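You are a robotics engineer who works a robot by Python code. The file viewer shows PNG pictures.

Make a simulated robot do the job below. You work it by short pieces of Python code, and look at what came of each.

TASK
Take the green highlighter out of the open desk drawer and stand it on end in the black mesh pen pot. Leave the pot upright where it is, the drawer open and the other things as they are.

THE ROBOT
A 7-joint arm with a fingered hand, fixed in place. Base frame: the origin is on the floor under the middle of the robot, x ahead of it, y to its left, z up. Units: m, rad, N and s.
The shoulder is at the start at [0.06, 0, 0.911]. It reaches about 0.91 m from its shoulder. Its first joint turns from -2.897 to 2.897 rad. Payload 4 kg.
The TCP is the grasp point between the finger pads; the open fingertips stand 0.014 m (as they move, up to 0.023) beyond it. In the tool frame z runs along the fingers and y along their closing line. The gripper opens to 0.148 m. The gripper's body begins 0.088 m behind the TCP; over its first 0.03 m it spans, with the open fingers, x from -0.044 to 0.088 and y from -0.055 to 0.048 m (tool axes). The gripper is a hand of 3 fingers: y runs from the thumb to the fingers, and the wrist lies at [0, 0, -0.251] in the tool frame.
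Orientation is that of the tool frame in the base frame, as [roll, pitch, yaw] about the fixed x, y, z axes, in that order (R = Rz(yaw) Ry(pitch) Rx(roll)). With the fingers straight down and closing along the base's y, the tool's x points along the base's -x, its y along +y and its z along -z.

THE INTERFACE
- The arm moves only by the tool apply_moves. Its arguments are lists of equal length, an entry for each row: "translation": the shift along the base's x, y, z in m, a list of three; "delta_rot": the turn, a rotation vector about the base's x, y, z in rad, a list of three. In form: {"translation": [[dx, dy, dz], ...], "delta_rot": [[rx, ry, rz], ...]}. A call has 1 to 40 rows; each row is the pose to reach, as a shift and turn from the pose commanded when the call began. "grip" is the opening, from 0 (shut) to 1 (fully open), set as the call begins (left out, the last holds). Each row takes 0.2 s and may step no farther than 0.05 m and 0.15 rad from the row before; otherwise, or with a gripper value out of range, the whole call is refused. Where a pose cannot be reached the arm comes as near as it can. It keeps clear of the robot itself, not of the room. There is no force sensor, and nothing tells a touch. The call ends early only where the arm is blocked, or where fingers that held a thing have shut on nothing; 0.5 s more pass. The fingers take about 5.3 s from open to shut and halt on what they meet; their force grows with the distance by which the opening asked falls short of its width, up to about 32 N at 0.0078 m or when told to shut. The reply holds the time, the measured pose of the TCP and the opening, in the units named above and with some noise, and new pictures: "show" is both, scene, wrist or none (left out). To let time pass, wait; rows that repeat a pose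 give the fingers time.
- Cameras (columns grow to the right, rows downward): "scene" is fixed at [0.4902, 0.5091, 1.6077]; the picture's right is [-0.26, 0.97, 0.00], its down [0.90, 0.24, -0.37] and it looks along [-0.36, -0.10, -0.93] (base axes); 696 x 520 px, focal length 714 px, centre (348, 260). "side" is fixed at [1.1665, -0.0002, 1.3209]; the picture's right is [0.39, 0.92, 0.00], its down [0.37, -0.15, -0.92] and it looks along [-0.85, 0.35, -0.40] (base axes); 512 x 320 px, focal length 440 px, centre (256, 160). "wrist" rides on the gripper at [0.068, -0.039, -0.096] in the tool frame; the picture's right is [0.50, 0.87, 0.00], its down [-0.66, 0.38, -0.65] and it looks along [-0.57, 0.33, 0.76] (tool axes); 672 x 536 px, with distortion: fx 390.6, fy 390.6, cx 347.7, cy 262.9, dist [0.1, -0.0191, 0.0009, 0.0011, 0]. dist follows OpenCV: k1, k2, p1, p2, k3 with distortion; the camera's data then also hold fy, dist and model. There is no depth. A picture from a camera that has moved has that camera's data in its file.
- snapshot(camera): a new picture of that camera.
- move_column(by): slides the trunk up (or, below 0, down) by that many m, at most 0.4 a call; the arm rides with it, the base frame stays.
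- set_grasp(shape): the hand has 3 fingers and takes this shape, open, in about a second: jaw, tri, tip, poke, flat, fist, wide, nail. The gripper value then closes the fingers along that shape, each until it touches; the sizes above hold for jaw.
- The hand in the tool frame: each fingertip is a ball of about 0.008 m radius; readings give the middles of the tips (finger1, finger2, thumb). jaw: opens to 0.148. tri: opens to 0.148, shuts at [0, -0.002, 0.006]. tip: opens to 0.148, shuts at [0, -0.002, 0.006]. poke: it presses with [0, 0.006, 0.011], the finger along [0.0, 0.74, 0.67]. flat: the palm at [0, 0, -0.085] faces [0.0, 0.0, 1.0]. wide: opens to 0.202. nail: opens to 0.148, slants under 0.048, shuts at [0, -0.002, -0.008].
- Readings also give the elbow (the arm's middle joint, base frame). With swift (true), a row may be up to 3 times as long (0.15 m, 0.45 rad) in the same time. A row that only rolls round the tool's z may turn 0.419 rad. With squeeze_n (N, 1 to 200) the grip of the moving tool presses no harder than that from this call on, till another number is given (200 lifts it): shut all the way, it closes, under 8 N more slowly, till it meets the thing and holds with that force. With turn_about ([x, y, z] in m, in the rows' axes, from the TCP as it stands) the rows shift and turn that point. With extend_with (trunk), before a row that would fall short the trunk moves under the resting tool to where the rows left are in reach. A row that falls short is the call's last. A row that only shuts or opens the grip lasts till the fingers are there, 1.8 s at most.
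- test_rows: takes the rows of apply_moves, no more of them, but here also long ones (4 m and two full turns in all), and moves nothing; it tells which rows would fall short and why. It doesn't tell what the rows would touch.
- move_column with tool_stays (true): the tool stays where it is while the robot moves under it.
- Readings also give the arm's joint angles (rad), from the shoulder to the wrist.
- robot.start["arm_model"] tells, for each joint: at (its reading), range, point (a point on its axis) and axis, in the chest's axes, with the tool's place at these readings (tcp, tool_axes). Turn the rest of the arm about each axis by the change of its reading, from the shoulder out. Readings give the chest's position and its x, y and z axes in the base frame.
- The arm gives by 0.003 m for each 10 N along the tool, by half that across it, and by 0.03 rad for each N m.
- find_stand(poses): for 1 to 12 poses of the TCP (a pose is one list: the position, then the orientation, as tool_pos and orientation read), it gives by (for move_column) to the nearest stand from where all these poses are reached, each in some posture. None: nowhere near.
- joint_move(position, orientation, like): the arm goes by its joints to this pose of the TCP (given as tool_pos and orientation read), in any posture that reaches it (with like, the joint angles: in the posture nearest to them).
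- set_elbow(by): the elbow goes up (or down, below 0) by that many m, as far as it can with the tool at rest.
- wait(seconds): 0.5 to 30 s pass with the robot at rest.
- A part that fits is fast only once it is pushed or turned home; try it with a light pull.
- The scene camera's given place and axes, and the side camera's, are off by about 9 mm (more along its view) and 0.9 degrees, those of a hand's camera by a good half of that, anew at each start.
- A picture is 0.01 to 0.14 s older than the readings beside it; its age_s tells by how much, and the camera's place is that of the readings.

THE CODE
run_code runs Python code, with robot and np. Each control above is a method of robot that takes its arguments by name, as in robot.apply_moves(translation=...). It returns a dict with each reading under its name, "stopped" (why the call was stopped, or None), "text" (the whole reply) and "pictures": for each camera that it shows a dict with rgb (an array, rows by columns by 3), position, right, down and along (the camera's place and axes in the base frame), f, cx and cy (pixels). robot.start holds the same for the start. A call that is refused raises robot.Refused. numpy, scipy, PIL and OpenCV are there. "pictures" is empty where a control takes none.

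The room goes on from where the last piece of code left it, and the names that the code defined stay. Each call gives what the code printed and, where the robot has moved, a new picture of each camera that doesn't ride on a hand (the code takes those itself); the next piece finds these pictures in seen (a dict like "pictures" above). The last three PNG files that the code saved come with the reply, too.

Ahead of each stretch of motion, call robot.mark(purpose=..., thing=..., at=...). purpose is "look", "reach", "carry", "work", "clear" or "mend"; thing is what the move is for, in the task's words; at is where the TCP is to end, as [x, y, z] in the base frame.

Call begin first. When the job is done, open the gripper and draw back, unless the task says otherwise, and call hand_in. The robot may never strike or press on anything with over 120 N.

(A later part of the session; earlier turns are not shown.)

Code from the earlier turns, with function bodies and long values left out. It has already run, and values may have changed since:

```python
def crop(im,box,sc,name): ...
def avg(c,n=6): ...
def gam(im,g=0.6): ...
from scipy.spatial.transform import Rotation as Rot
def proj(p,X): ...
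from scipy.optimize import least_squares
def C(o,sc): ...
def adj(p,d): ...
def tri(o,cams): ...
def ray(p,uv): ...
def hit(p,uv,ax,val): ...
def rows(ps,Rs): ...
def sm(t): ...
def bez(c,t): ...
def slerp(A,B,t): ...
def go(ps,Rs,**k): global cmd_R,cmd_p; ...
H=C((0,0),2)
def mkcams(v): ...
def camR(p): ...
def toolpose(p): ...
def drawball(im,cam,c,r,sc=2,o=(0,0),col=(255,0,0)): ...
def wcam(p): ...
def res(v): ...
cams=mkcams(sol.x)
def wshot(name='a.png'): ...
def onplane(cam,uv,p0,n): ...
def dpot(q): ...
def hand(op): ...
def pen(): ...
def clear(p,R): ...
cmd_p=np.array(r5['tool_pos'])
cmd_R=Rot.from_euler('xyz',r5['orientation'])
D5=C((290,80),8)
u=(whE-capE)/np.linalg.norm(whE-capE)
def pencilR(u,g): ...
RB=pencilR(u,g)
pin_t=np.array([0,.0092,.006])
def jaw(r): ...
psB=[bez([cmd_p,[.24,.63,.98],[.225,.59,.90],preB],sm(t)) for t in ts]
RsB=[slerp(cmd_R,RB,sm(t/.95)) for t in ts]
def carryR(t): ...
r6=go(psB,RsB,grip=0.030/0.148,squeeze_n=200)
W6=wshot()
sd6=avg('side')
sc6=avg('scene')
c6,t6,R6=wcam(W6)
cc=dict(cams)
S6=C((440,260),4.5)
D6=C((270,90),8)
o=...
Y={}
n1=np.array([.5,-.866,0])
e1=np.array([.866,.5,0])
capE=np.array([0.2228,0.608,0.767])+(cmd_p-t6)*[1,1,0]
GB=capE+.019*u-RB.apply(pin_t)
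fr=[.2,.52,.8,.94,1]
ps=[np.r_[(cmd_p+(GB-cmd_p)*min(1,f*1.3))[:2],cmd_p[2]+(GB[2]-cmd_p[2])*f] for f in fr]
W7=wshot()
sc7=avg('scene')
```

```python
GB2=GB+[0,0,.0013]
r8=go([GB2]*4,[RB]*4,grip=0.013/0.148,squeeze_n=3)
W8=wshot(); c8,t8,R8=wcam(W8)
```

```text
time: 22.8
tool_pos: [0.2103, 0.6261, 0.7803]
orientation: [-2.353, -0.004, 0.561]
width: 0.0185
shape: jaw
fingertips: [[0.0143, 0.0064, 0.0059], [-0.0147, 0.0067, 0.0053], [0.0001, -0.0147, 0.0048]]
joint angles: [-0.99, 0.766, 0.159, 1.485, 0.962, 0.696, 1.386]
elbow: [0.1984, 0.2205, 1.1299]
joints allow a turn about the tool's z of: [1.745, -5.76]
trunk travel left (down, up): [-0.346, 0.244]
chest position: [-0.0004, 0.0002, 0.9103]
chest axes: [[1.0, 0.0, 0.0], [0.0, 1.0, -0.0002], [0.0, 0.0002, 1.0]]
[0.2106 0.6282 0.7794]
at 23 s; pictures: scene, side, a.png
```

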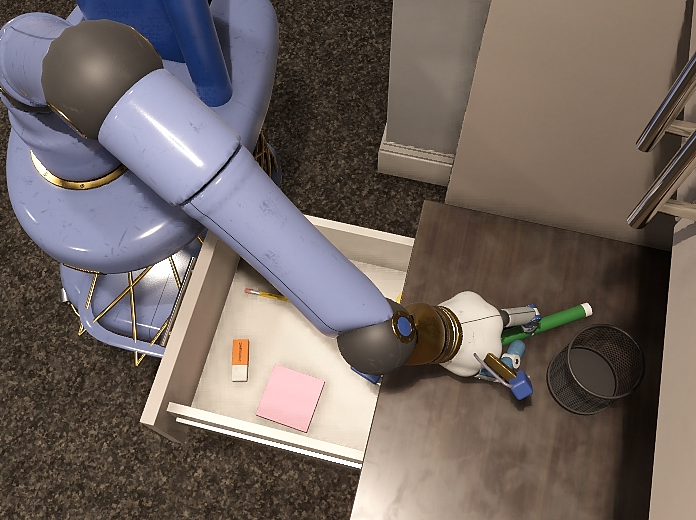

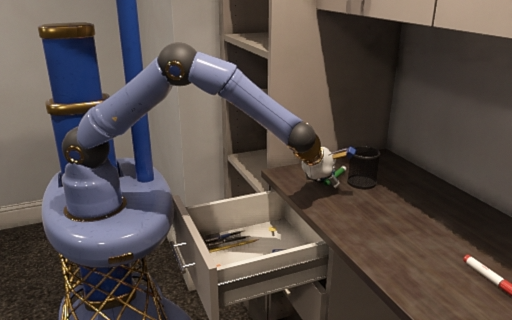

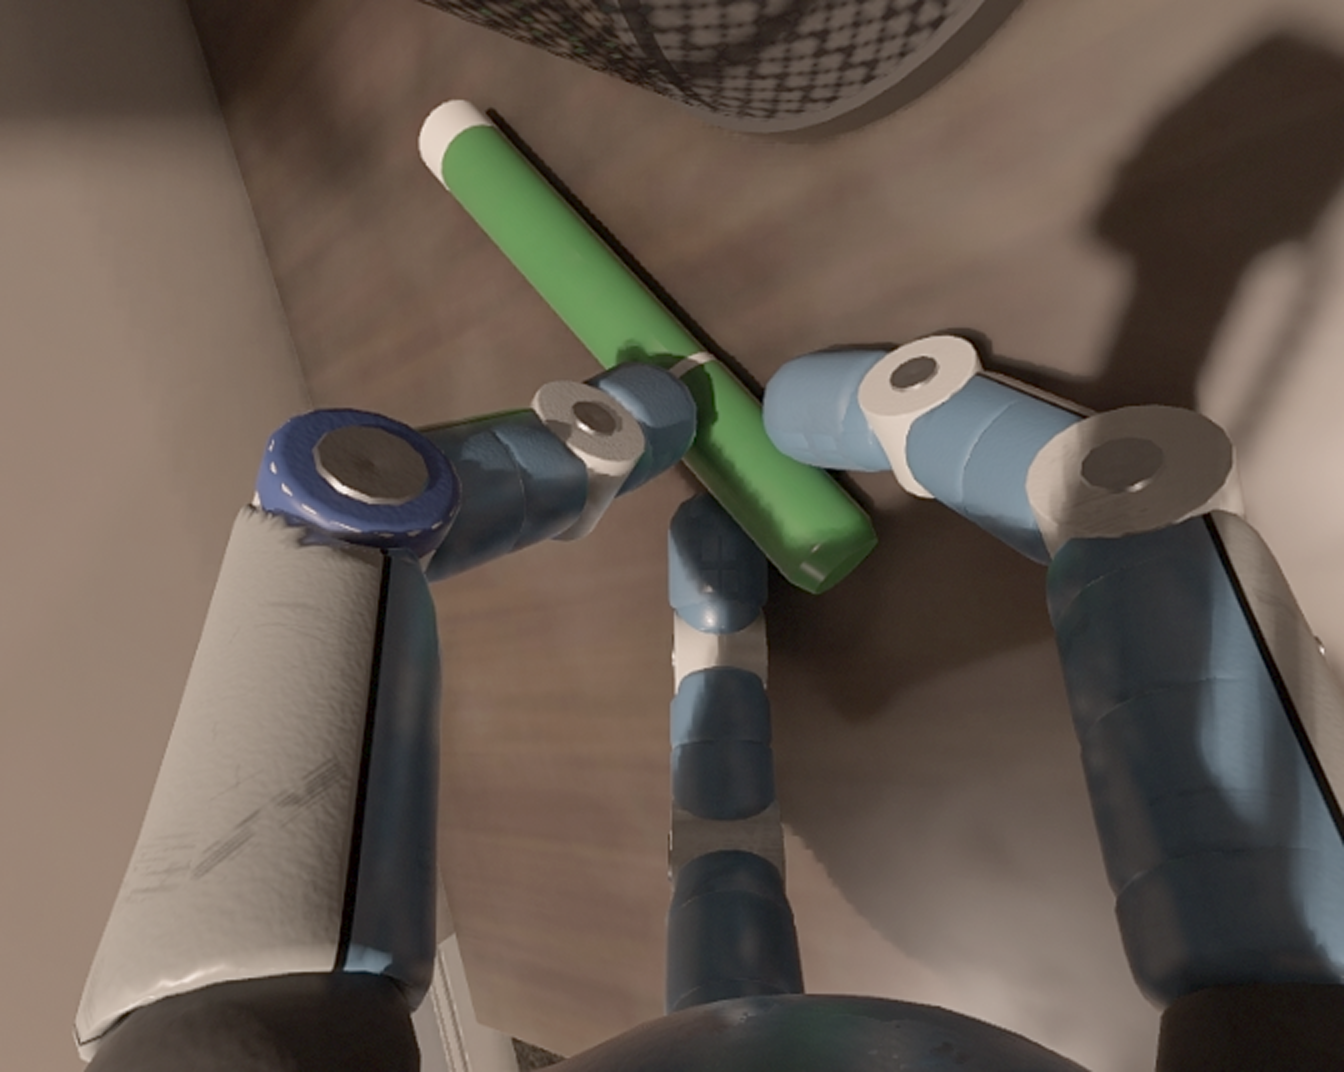

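```python
robot.mark(purpose='carry',thing='green highlighter',at=[0.243,0.70,0.895])
r9=go([GB2+[0,0,z] for z in (.007,.016,.028,.04)],[RB]*4)
W9=wshot(); c9,t9,R9=wcam(W9)
sd=avg('side'); crop(gam(sd['rgb']),(270,90,390,200),8,'b.png')
```

```text
time: 24.1
tool_pos: [0.2117, 0.6244, 0.82]
orientation: [-2.353, -0.006, 0.561]
width: 0.018
shape: jaw
fingertips: [[0.0143, 0.0064, 0.0059], [-0.0147, 0.0067, 0.0053], [0.0, -0.0137, 0.0047]]
joint angles: [-1.007, 0.7, 0.129, 1.461, 0.913, 0.759, 1.482]
elbow: [0.1855, 0.2082, 1.144]
joints allow a turn about the tool's z of: [1.571, -5.76]
trunk travel left (down, up): [-0.346, 0.244]
chest position: [-0.0003, 0.0002, 0.9104]
chest axes: [[1.0, 0.0, -0.0001], [0.0, 1.0, -0.0002], [0.0001, 0.0002, 1.0]]
[0.2107 0.6257 0.8201]
at 24 s; pictures: scene, side, a.png, b.png
```

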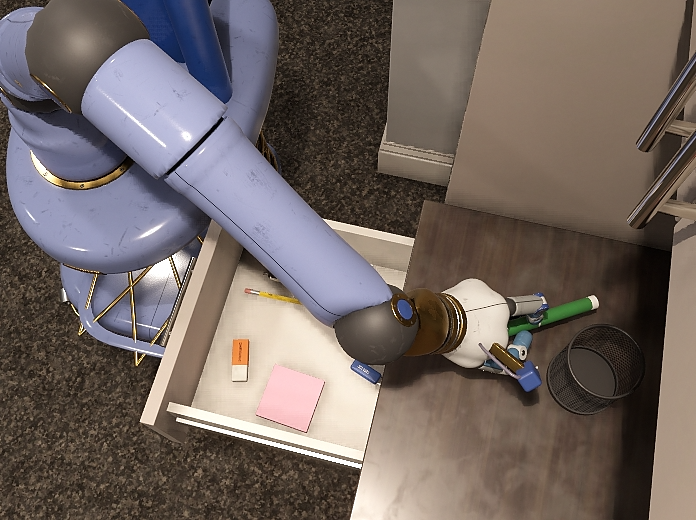

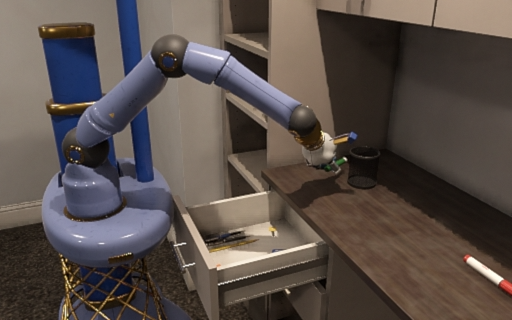

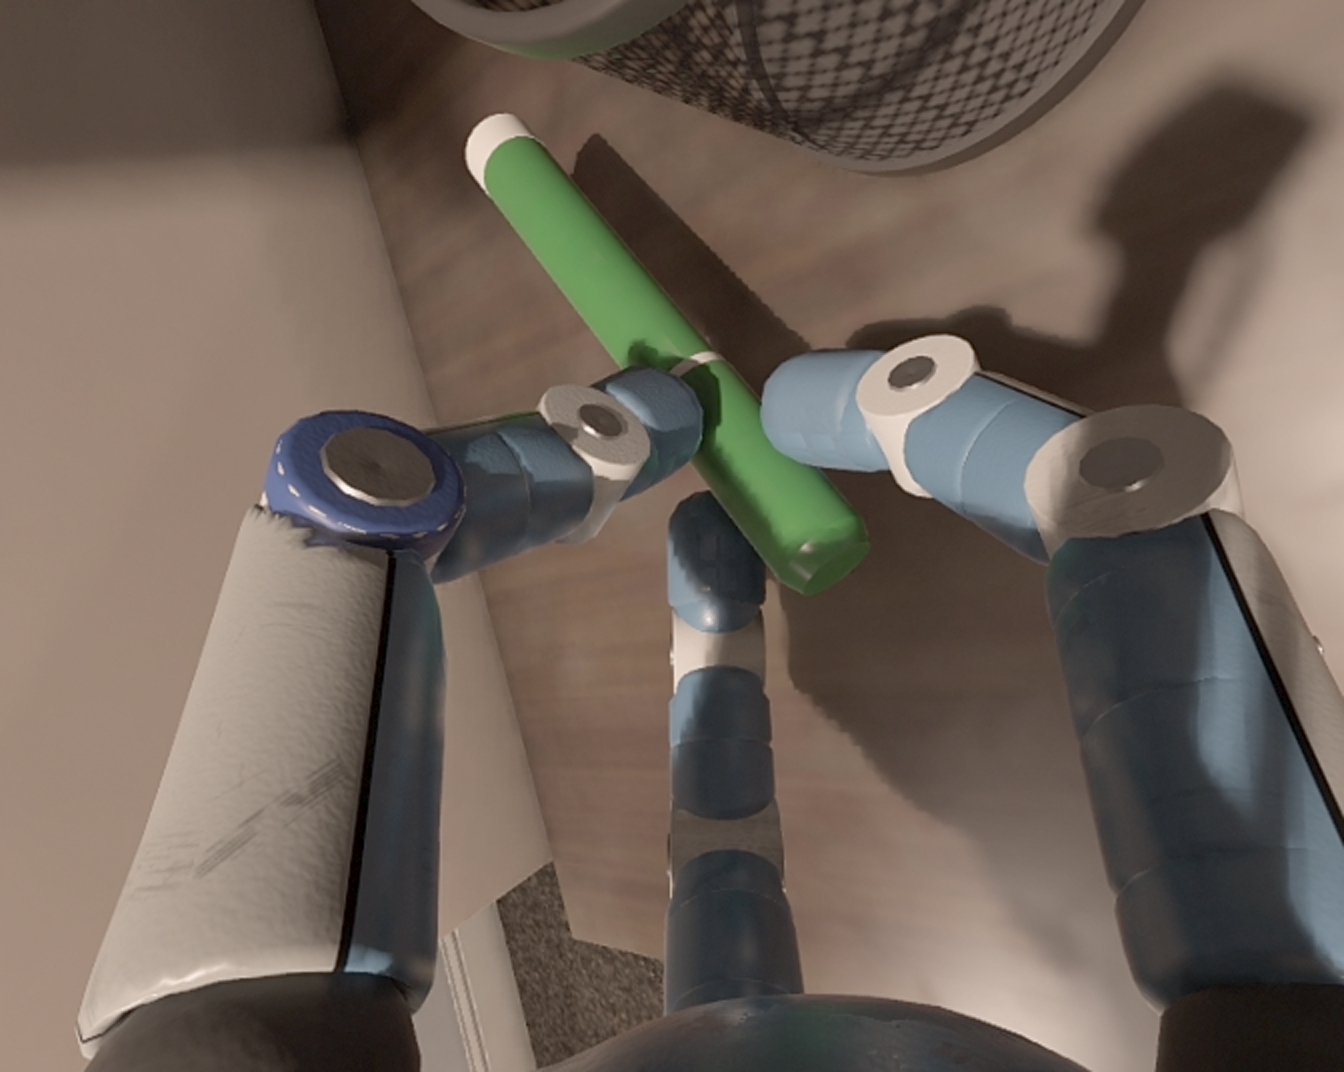

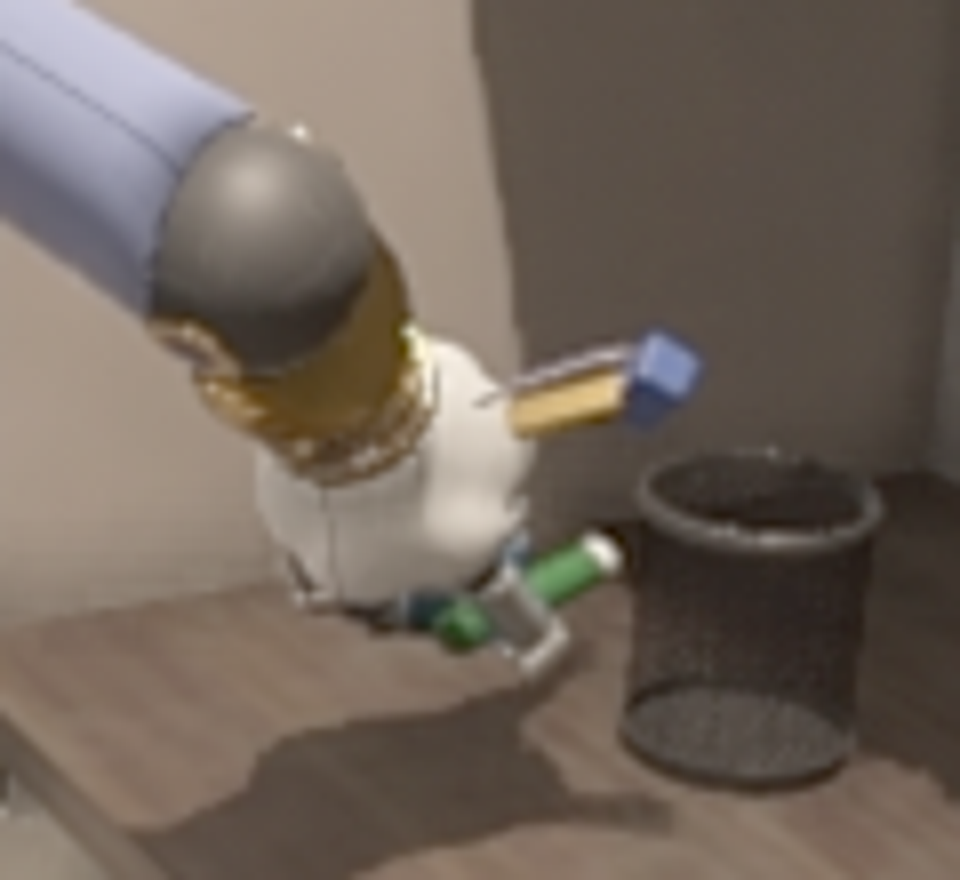

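```python
def inhand(c,t,R,uv): return R.T@(onplane(c,uv,t,R[:,0])-t)
wt=inhand(c9,t9,R9,H(494,141)); ct=inhand(c9,t9,R9,H(836,568)); print(wt,ct,np.linalg.norm(wt-ct))
d=(wt-ct)/np.linalg.norm(wt-ct); wt=ct+.123*d; print(np.degrees(np.arctan2(-d[1],d[2])))
PZ=.859; PC=np.array([.2438,.7135])
RQ0=pencilR(np.array([0,1.,0]),np.radians(51))
def carryR(t): return slerp(RB,RQ0,t)*Rot.from_rotvec([0,0,-np.pi*t])
RQ=carryR(1)
PQ=np.r_[PC,.880]-RQ.apply(wt); print(PQ)
hp,hr=jaw(.017)
N=16; ts=np.arange(1,N+1)/N
ps=[bez([cmd_p,[.21,.625,.94],[.222,.645,1.0],PQ],sm(t)) for t in ts]
def trap(t,a=.25):
    t=np.clip(t,0,1); v=1/(1-a)
    return v*t*t/(2*a) if t<a else (1-v*(1-t)**2/(2*a) if t>1-a else v*(t-a/2))
Rs=[carryR(trap(t/.88)) for t in ts]
pr=RB; ok=True
for p,R in zip(ps,Rs):
    hang=(dpot(p+np.outer(np.linspace(0,.11,12),[0,0,-1]))-.008).min()
    print(p,p+R.apply(wt),np.round(clear(p,R),3),round(hang,3),round((R*pr.inv()).magnitude(),2)); pr=R
    ok&=min(clear(p,R))>.008
tr=robot.test_rows(**rows(ps,Rs))['text']; print(tr,ok)
if ok and tr.startswith('every row'):
    r10=go(ps,Rs,swift=True)
    W10=wshot(); c10,t10,R10=wcam(W10); sd=avg('side'); sc=avg('scene')
    crop(gam(sd['rgb']),(290,80,400,200),8,'b.png'); crop(gam(sc['rgb']),(520,260,690,430),6,'c.png')
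```

```text
[-0.     -0.0553  0.0819] [-0.      0.0204 -0.0107] 0.11959989466853543
39.292191972354374
[0.2438 0.705  0.9819]
[0.2106 0.6257 0.8238] [0.1561 0.71   0.8045] [0.034 0.026] 0.045 0.04
[0.2106 0.6257 0.835 ] [0.1521 0.707  0.8147] [0.033 0.029] 0.045 0.11
[0.2108 0.626  0.8515] [0.1462 0.7018 0.8283] [0.03  0.032] 0.044 0.19
[0.2113 0.627  0.8717] [0.1403 0.6942 0.842 ] [0.028 0.034] 0.043 0.25
[0.2122 0.6288 0.8935] [0.1375 0.6866 0.8546] [0.038 0.037] 0.041 0.26
[0.2137 0.6319 0.9152] [0.1387 0.6801 0.8653] [0.056 0.044] 0.038 0.26
[0.2159 0.6364 0.9354] [0.1445 0.6752 0.8735] [0.066 0.05 ] 0.033 0.26
[0.2188 0.6426 0.9527] [0.1547 0.6727 0.879 ] [0.078 0.05 ] 0.026 0.26
[0.2223 0.6503 0.9664] [0.169  0.6728 0.8821] [0.09  0.042] 0.018 0.26
[0.2261 0.6594 0.9762] [0.1868 0.6756 0.8832] [0.097 0.028] 0.009 0.26
[0.2302 0.6695 0.9821] [0.2066 0.6812 0.8833] [0.099 0.016] 0.005 0.25
[0.2343 0.6797 0.9847] [0.2234 0.6892 0.8835] [0.1   0.016] 0.006 0.19
[0.238  0.6894 0.9849] [0.2351 0.6981 0.8831] [0.1   0.022] 0.011 0.12
[0.241  0.6975 0.9838] [0.241  0.706  0.8819] [0.1   0.029] 0.017 0.04
[0.2431 0.703  0.9824] [0.2431 0.7115 0.8806] [0.099 0.033] 0.021 0.0
[0.2438 0.705  0.9819] [0.2438 0.7135 0.88  ] [0.099 0.034] 0.023 0.0
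every row is in reach
fingertips at the last pose, as now bent (base frame): [[0.228, 0.714, 0.982], [0.258, 0.713, 0.983], [0.243, 0.697, 0.97]] True
time: 27.5
tool_pos: [0.2432, 0.7043, 0.9813]
orientation: [2.465, -0.004, -3.138]
width: 0.018
shape: jaw
fingertips: [[0.0151, 0.0057, 0.006], [-0.0147, 0.0067, 0.0053], [0.0, -0.0137, 0.0047]]
joint angles: [-1.122, 0.757, 0.295, 0.805, -0.014, 0.948, -0.297]
elbow: [0.1619, 0.2353, 1.1307]
joints allow a turn about the tool's z of: [3.491, -2.967]
trunk travel left (down, up): [-0.346, 0.244]
chest position: [-0.0003, 0.0002, 0.9104]
chest axes: [[1.0, 0.0, -0.0001], [0.0, 1.0, -0.0002], [0.0001, 0.0002, 1.0]]
[0.2439 0.7043 0.9796]
at 28 s; pictures: scene, side, a.png, b.png, c.png
```

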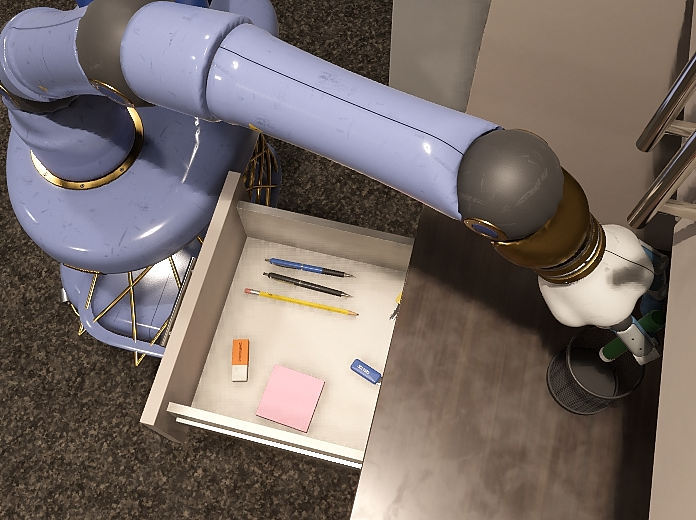

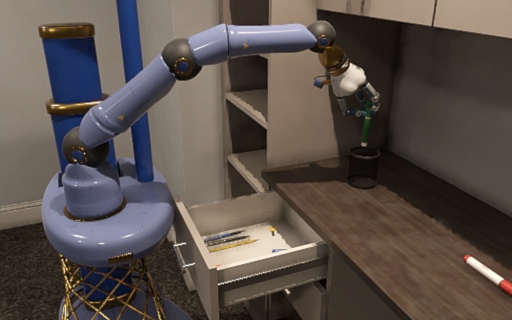

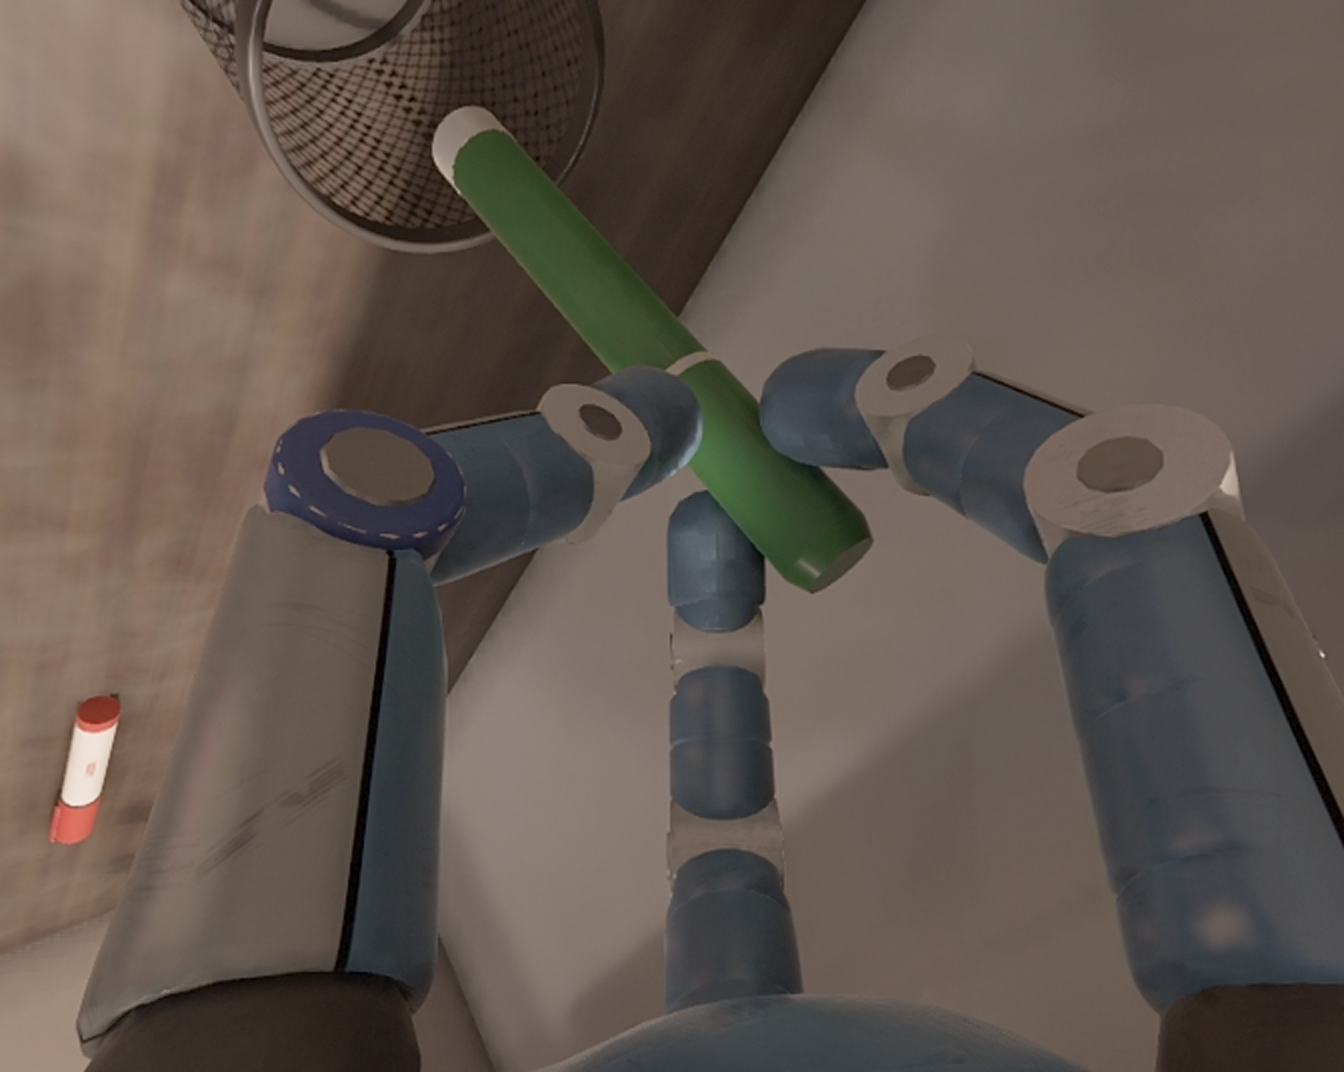

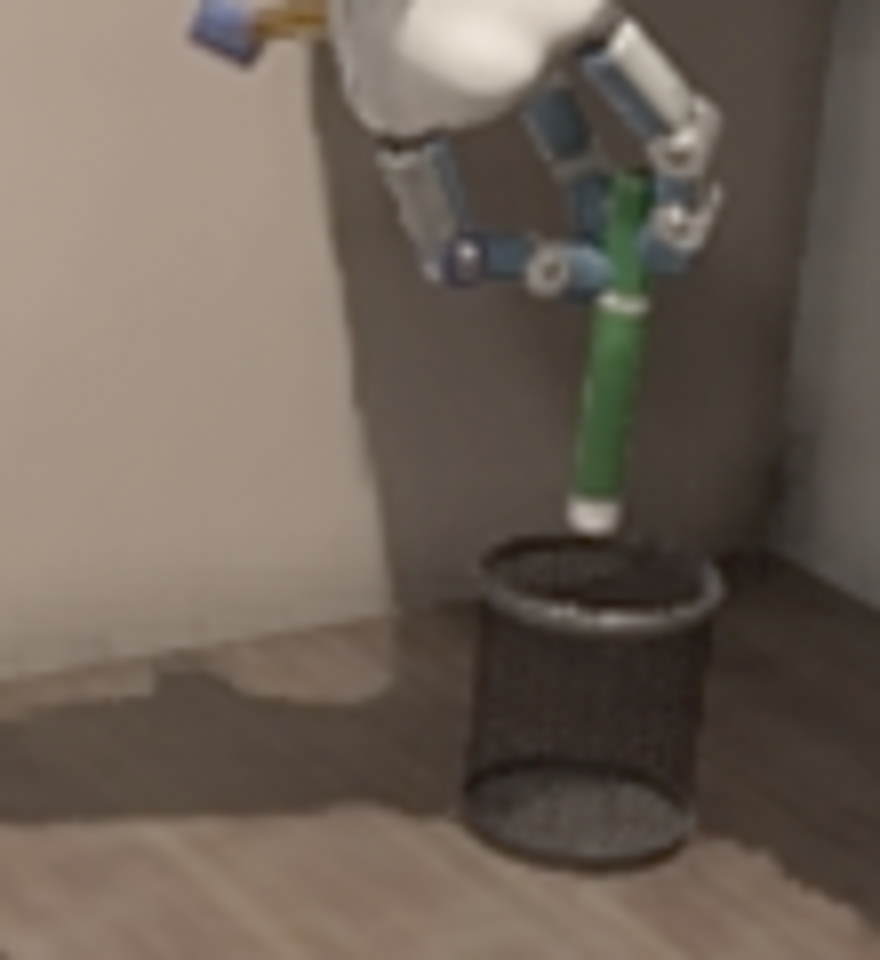

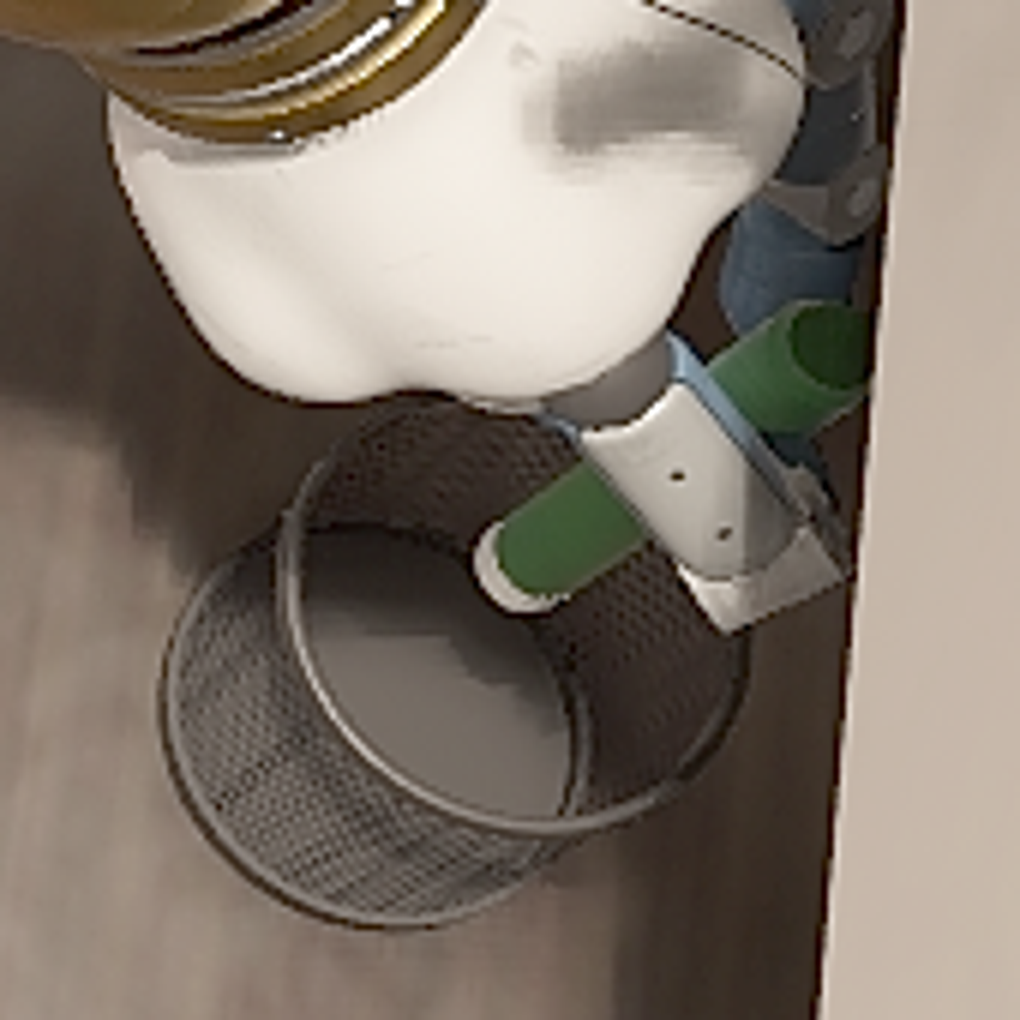

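```python
cc=dict(cams); cc['w']=c10; S10=C((520,260),6)
ft=tri(dict(w=H(462,136),side=D5(593,521),scene=S10(525,562)),cc); print('foot',ft)
wt=inhand(c10,t10,R10,H(462,136)); ct=inhand(c10,t10,R10,H(841,564)); d=(wt-ct)/np.linalg.norm(wt-ct); wt=ct+.123*d; print(t10+R10@wt,R10@d)
print('thumb bottom',[hit(cams['side'],D5(*q),0,.244) for q in [(585,299),(545,293),(460,287)]])
pts=[H(247,30),H(262,130),H(330,216),H(430,248),H(575,155),H(600,60)]
def rr(v): return [np.linalg.norm(hit(c10,q,2,v[2])[:2]-v[:2])-.0392 for q in pts]
print('rim',least_squares(rr,[.243,.713,.858]).x)
hp,hr=jaw(.021)
for pitch in [48,51,56,61,66,70]:
    R=pencilR(np.array([0,1.,0]),np.radians(pitch))*Rot.from_rotvec([0,0,-np.pi])
    for dy in [-.02,-.015,-.01,-.005,0,.005]:
        for z in np.arange(.764,.83,.001):
            p=np.r_[PC+[0,dy],z]-R.apply(wt)
            if min(clear(p,R))>.003: print(pitch,dy,round(z,3),p,R.apply(d)); break
```

```text
foot [0.1438 0.6125 0.8228]
[0.2434 0.7029 0.8779] [-0.0037 -0.1036 -0.9946]
thumb bottom [array([0.244 , 0.6934, 0.9593]), array([0.244 , 0.6771, 0.9634]), array([0.244 , 0.6434, 0.9695])]
rim [0.2449 0.7115 0.8602]
48 -0.02 0.79 [0.2438 0.6888 0.8916] [ 0.     -0.0436 -0.999 ]
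48 -0.015 0.789 [0.2438 0.6938 0.8906] [ 0.     -0.0436 -0.999 ]
48 -0.01 0.789 [0.2438 0.6988 0.8906] [ 0.     -0.0436 -0.999 ]
48 -0.005 0.788 [0.2438 0.7038 0.8896] [ 0.     -0.0436 -0.999 ]
48 0 0.788 [0.2438 0.7088 0.8896] [ 0.     -0.0436 -0.999 ]
48 0.005 0.787 [0.2438 0.7138 0.8886] [ 0.     -0.0436 -0.999 ]
51 -0.02 0.788 [0.2438 0.6941 0.8897] [ 0.     -0.0959 -0.9954]
51 -0.015 0.787 [0.2438 0.6991 0.8887] [ 0.     -0.0959 -0.9954]
51 -0.01 0.787 [0.2438 0.7041 0.8887] [ 0.     -0.0959 -0.9954]
51 -0.005 0.786 [0.2438 0.7091 0.8877] [ 0.     -0.0959 -0.9954]
51 0 0.785 [0.2438 0.7141 0.8867] [ 0.     -0.0959 -0.9954]
51 0.005 0.783 [0.2438 0.7191 0.8847] [ 0.     -0.0959 -0.9954]
56 -0.02 0.785 [0.2438 0.703  0.8863] [ 0.     -0.1823 -0.9833]
56 -0.015 0.784 [0.2438 0.708  0.8853] [ 0.     -0.1823 -0.9833]
56 -0.01 0.783 [0.2438 0.713  0.8843] [ 0.     -0.1823 -0.9833]
56 -0.005 0.781 [0.2438 0.718  0.8823] [ 0.     -0.1823 -0.9833]
56 0 0.778 [0.2438 0.723  0.8793] [ 0.     -0.1823 -0.9833]
56 0.005 0.776 [0.2438 0.728  0.8773] [ 0.     -0.1823 -0.9833]
61 -0.02 0.782 [0.2438 0.7118 0.8821] [ 0.     -0.2673 -0.9636]
61 -0.015 0.78 [0.2438 0.7168 0.8801] [ 0.     -0.2673 -0.9636]
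61 -0.01 0.777 [0.2438 0.7218 0.8771] [ 0.     -0.2673 -0.9636]
61 -0.005 0.774 [0.2438 0.7268 0.8741] [ 0.     -0.2673 -0.9636]
61 0 0.773 [0.2438 0.7318 0.8731] [ 0.     -0.2673 -0.9636]
61 0.005 0.786 [0.2438 0.7368 0.8861] [ 0.     -0.2673 -0.9636]
66 -0.02 0.777 [0.2438 0.7204 0.8751] [ 0.     -0.3502 -0.9367]
66 -0.015 0.773 [0.2438 0.7254 0.8711] [ 0.     -0.3502 -0.9367]
66 -0.01 0.775 [0.2438 0.7304 0.8731] [ 0.     -0.3502 -0.9367]
66 -0.005 0.778 [0.2438 0.7354 0.8761] [ 0.     -0.3502 -0.9367]
66 0 0.792 [0.2438 0.7404 0.8901] [ 0.     -0.3502 -0.9367]
66 0.005 0.806 [0.2438 0.7454 0.9041] [ 0.     -0.3502 -0.9367]
70 -0.02 0.777 [0.2438 0.7272 0.873 ] [ 0.     -0.4147 -0.91  ]
70 -0.015 0.779 [0.2438 0.7322 0.875 ] [ 0.     -0.4147 -0.91  ]
70 -0.01 0.783 [0.2438 0.7372 0.879 ] [ 0.     -0.4147 -0.91  ]
70 -0.005 0.794 [0.2438 0.7422 0.89  ] [ 0.     -0.4147 -0.91  ]
70 0 0.805 [0.2438 0.7472 0.901 ] [ 0.     -0.4147 -0.91  ]
70 0.005 0.816 [0.2438 0.7522 0.912 ] [ 0.     -0.4147 -0.91  ]
at 28 s; pictures: none, as the robot has not moved
```

```python
PC=np.array([.2444,.7125]); PZ=.8595
RF=pencilR(np.array([0,1.,0]),np.radians(57))*Rot.from_rotvec([0,0,-np.pi])
PF=np.r_[PC,.778]-RF.apply(wt); print(PF,clear(PF,RF))
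N=8; ts=np.arange(1,N+1)/N
ps=[cmd_p+(PF-cmd_p)*sm(t) for t in ts]; Rs=[slerp(cmd_R,RF,sm(t)) for t in ts]
print([np.round(clear(p,R),3) for p,R in zip(ps,Rs)])
robot.mark(purpose='carry',thing='green highlighter',at=PF.tolist())
r11=go(ps,Rs)
W11=wshot(); sd=avg('side'); sc=avg('scene')
crop(gam(sd['rgb']),(310,100,400,200),10,'b.png'); crop(gam(sc['rgb']),(520,260,690,430),6,'c.png')
```

```text
[0.2444 0.7238 0.8791] (np.float64(0.004080330017298803), np.float64(0.012013191256360967))
[array([0.091, 0.025]), array([0.081, 0.022]), array([0.065, 0.023]), array([0.048, 0.025]), array([0.031, 0.023]), array([0.016, 0.018]), array([0.007, 0.014]), array([0.004, 0.012])]
time: 29.6
tool_pos: [0.2455, 0.7227, 0.8791]
orientation: [2.567, -0.005, -3.14]
width: 0.018
shape: jaw
fingertips: [[0.0151, 0.0057, 0.006], [-0.0147, 0.0067, 0.0053], [0.0, -0.0137, 0.0047]]
joint angles: [-1.166, 0.929, 0.264, 0.759, -0.054, 0.916, -0.286]
elbow: [0.1668, 0.2716, 1.0856]
joints allow a turn about the tool's z of: [3.491, -2.967]
trunk travel left (down, up): [-0.346, 0.244]
chest position: [-0.0003, 0.0003, 0.9104]
chest axes: [[1.0, 0.0, -0.0001], [0.0, 1.0, -0.0003], [0.0001, 0.0003, 1.0]]
[0.2433 0.7234 0.8764]
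at 30 s; pictures: scene, side, a.png, b.png, c.png
```

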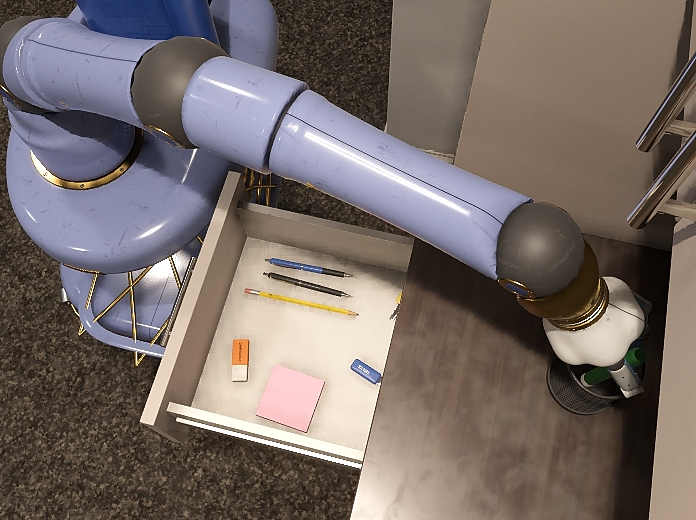

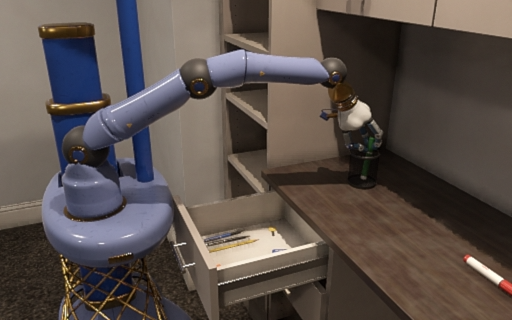

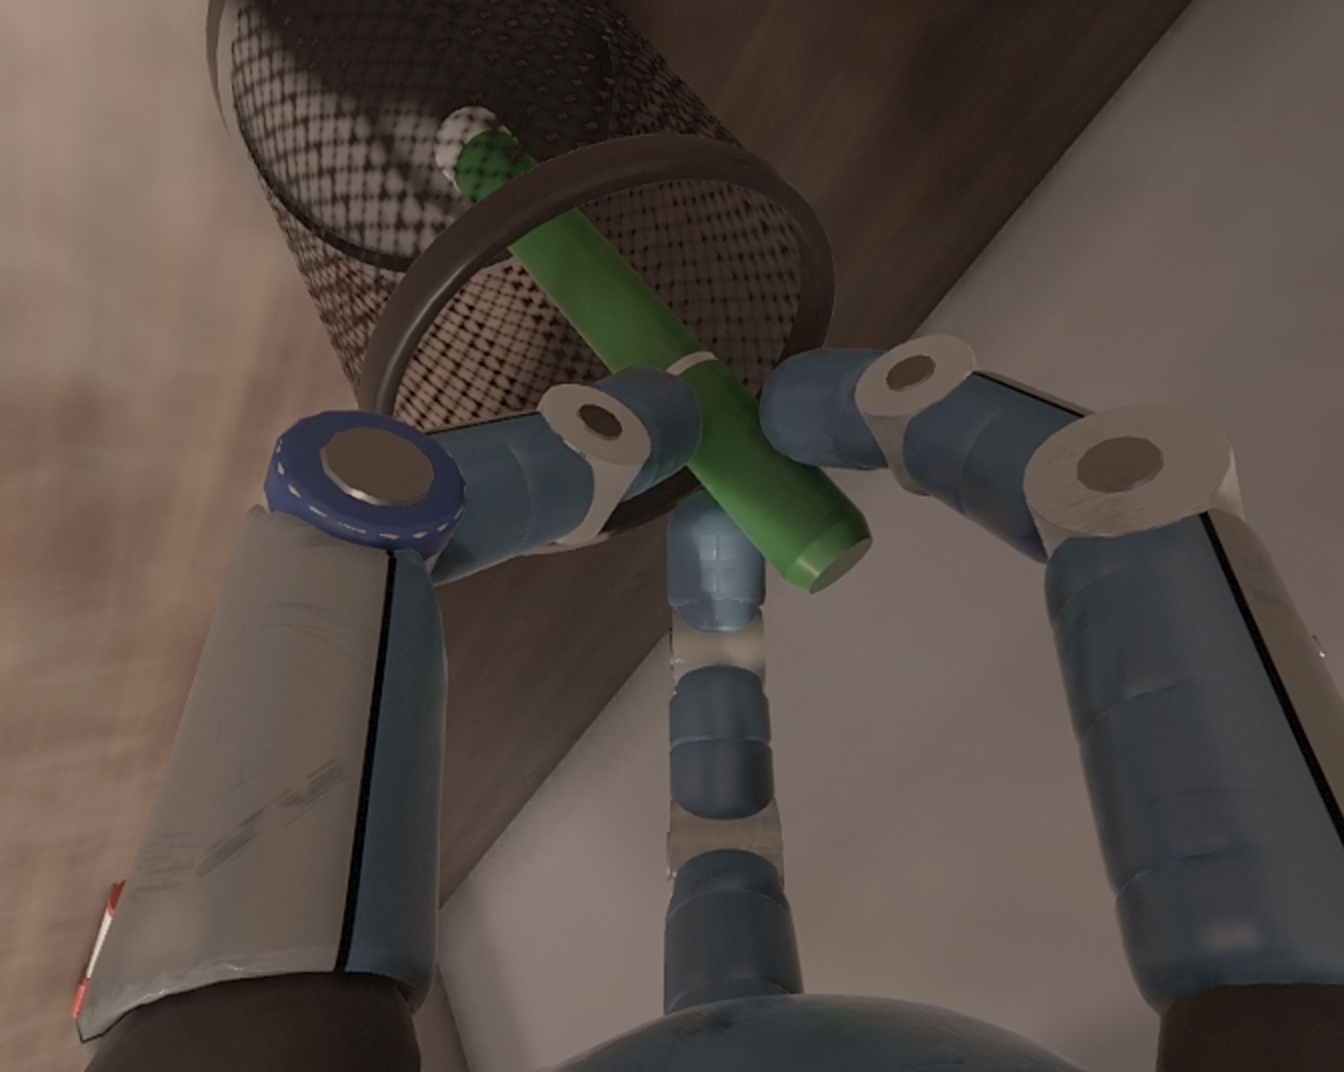

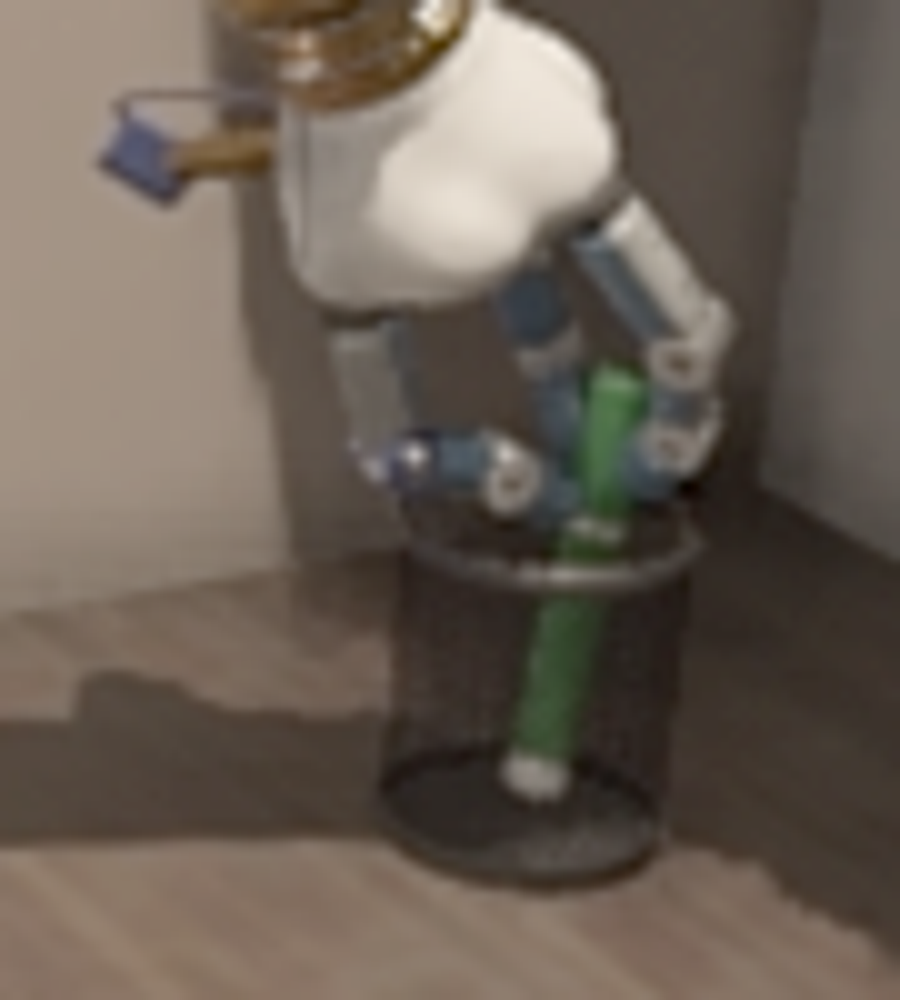

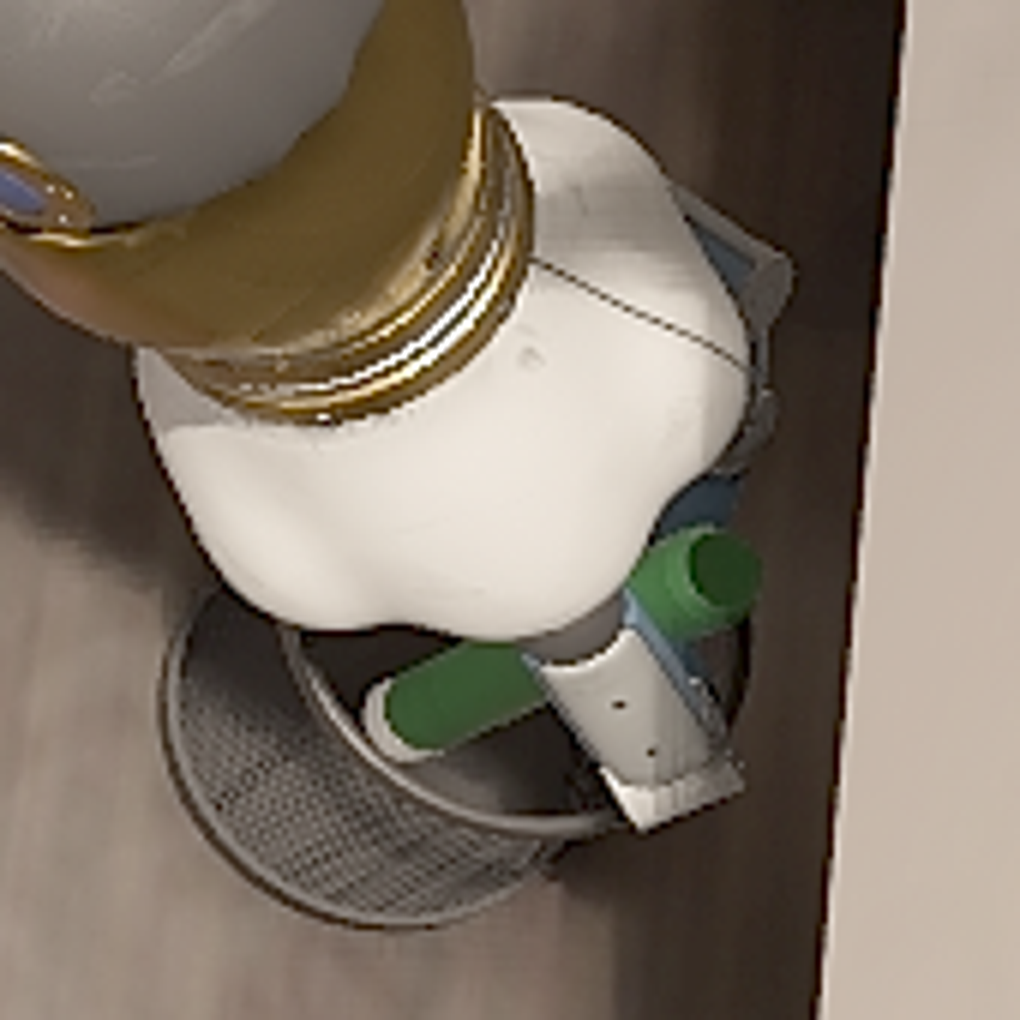

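```python
PE=np.array([.25,.58,1.0])
robot.mark(purpose='clear',thing='green highlighter',at=PE.tolist())
r12=go([cmd_p],[cmd_R],grip=0.029/0.148,squeeze_n=200)
W12=wshot(); sd=avg('side')
crop(gam(sd['rgb']),(310,100,400,200),10,'b.png')
```

```text
time: 30.4
tool_pos: [0.2453, 0.7227, 0.8792]
orientation: [2.567, -0.005, -3.14]
width: 0.0292
shape: jaw
fingertips: [[0.0196, 0.0108, 0.0062], [-0.0189, 0.0102, 0.0061], [0.0003, -0.022, 0.0062]]
joint angles: [-1.166, 0.927, 0.264, 0.759, -0.052, 0.916, -0.286]
elbow: [0.1668, 0.2716, 1.0856]
joints allow a turn about the tool's z of: [3.491, -2.967]
trunk travel left (down, up): [-0.346, 0.244]
chest position: [-0.0004, 0.0002, 0.9104]
chest axes: [[1.0, 0.0, 0.0], [0.0, 1.0, -0.0003], [0.0, 0.0003, 1.0]]
[0.2432 0.7233 0.8765]
at 31 s; pictures: scene, side, a.png, b.png
```

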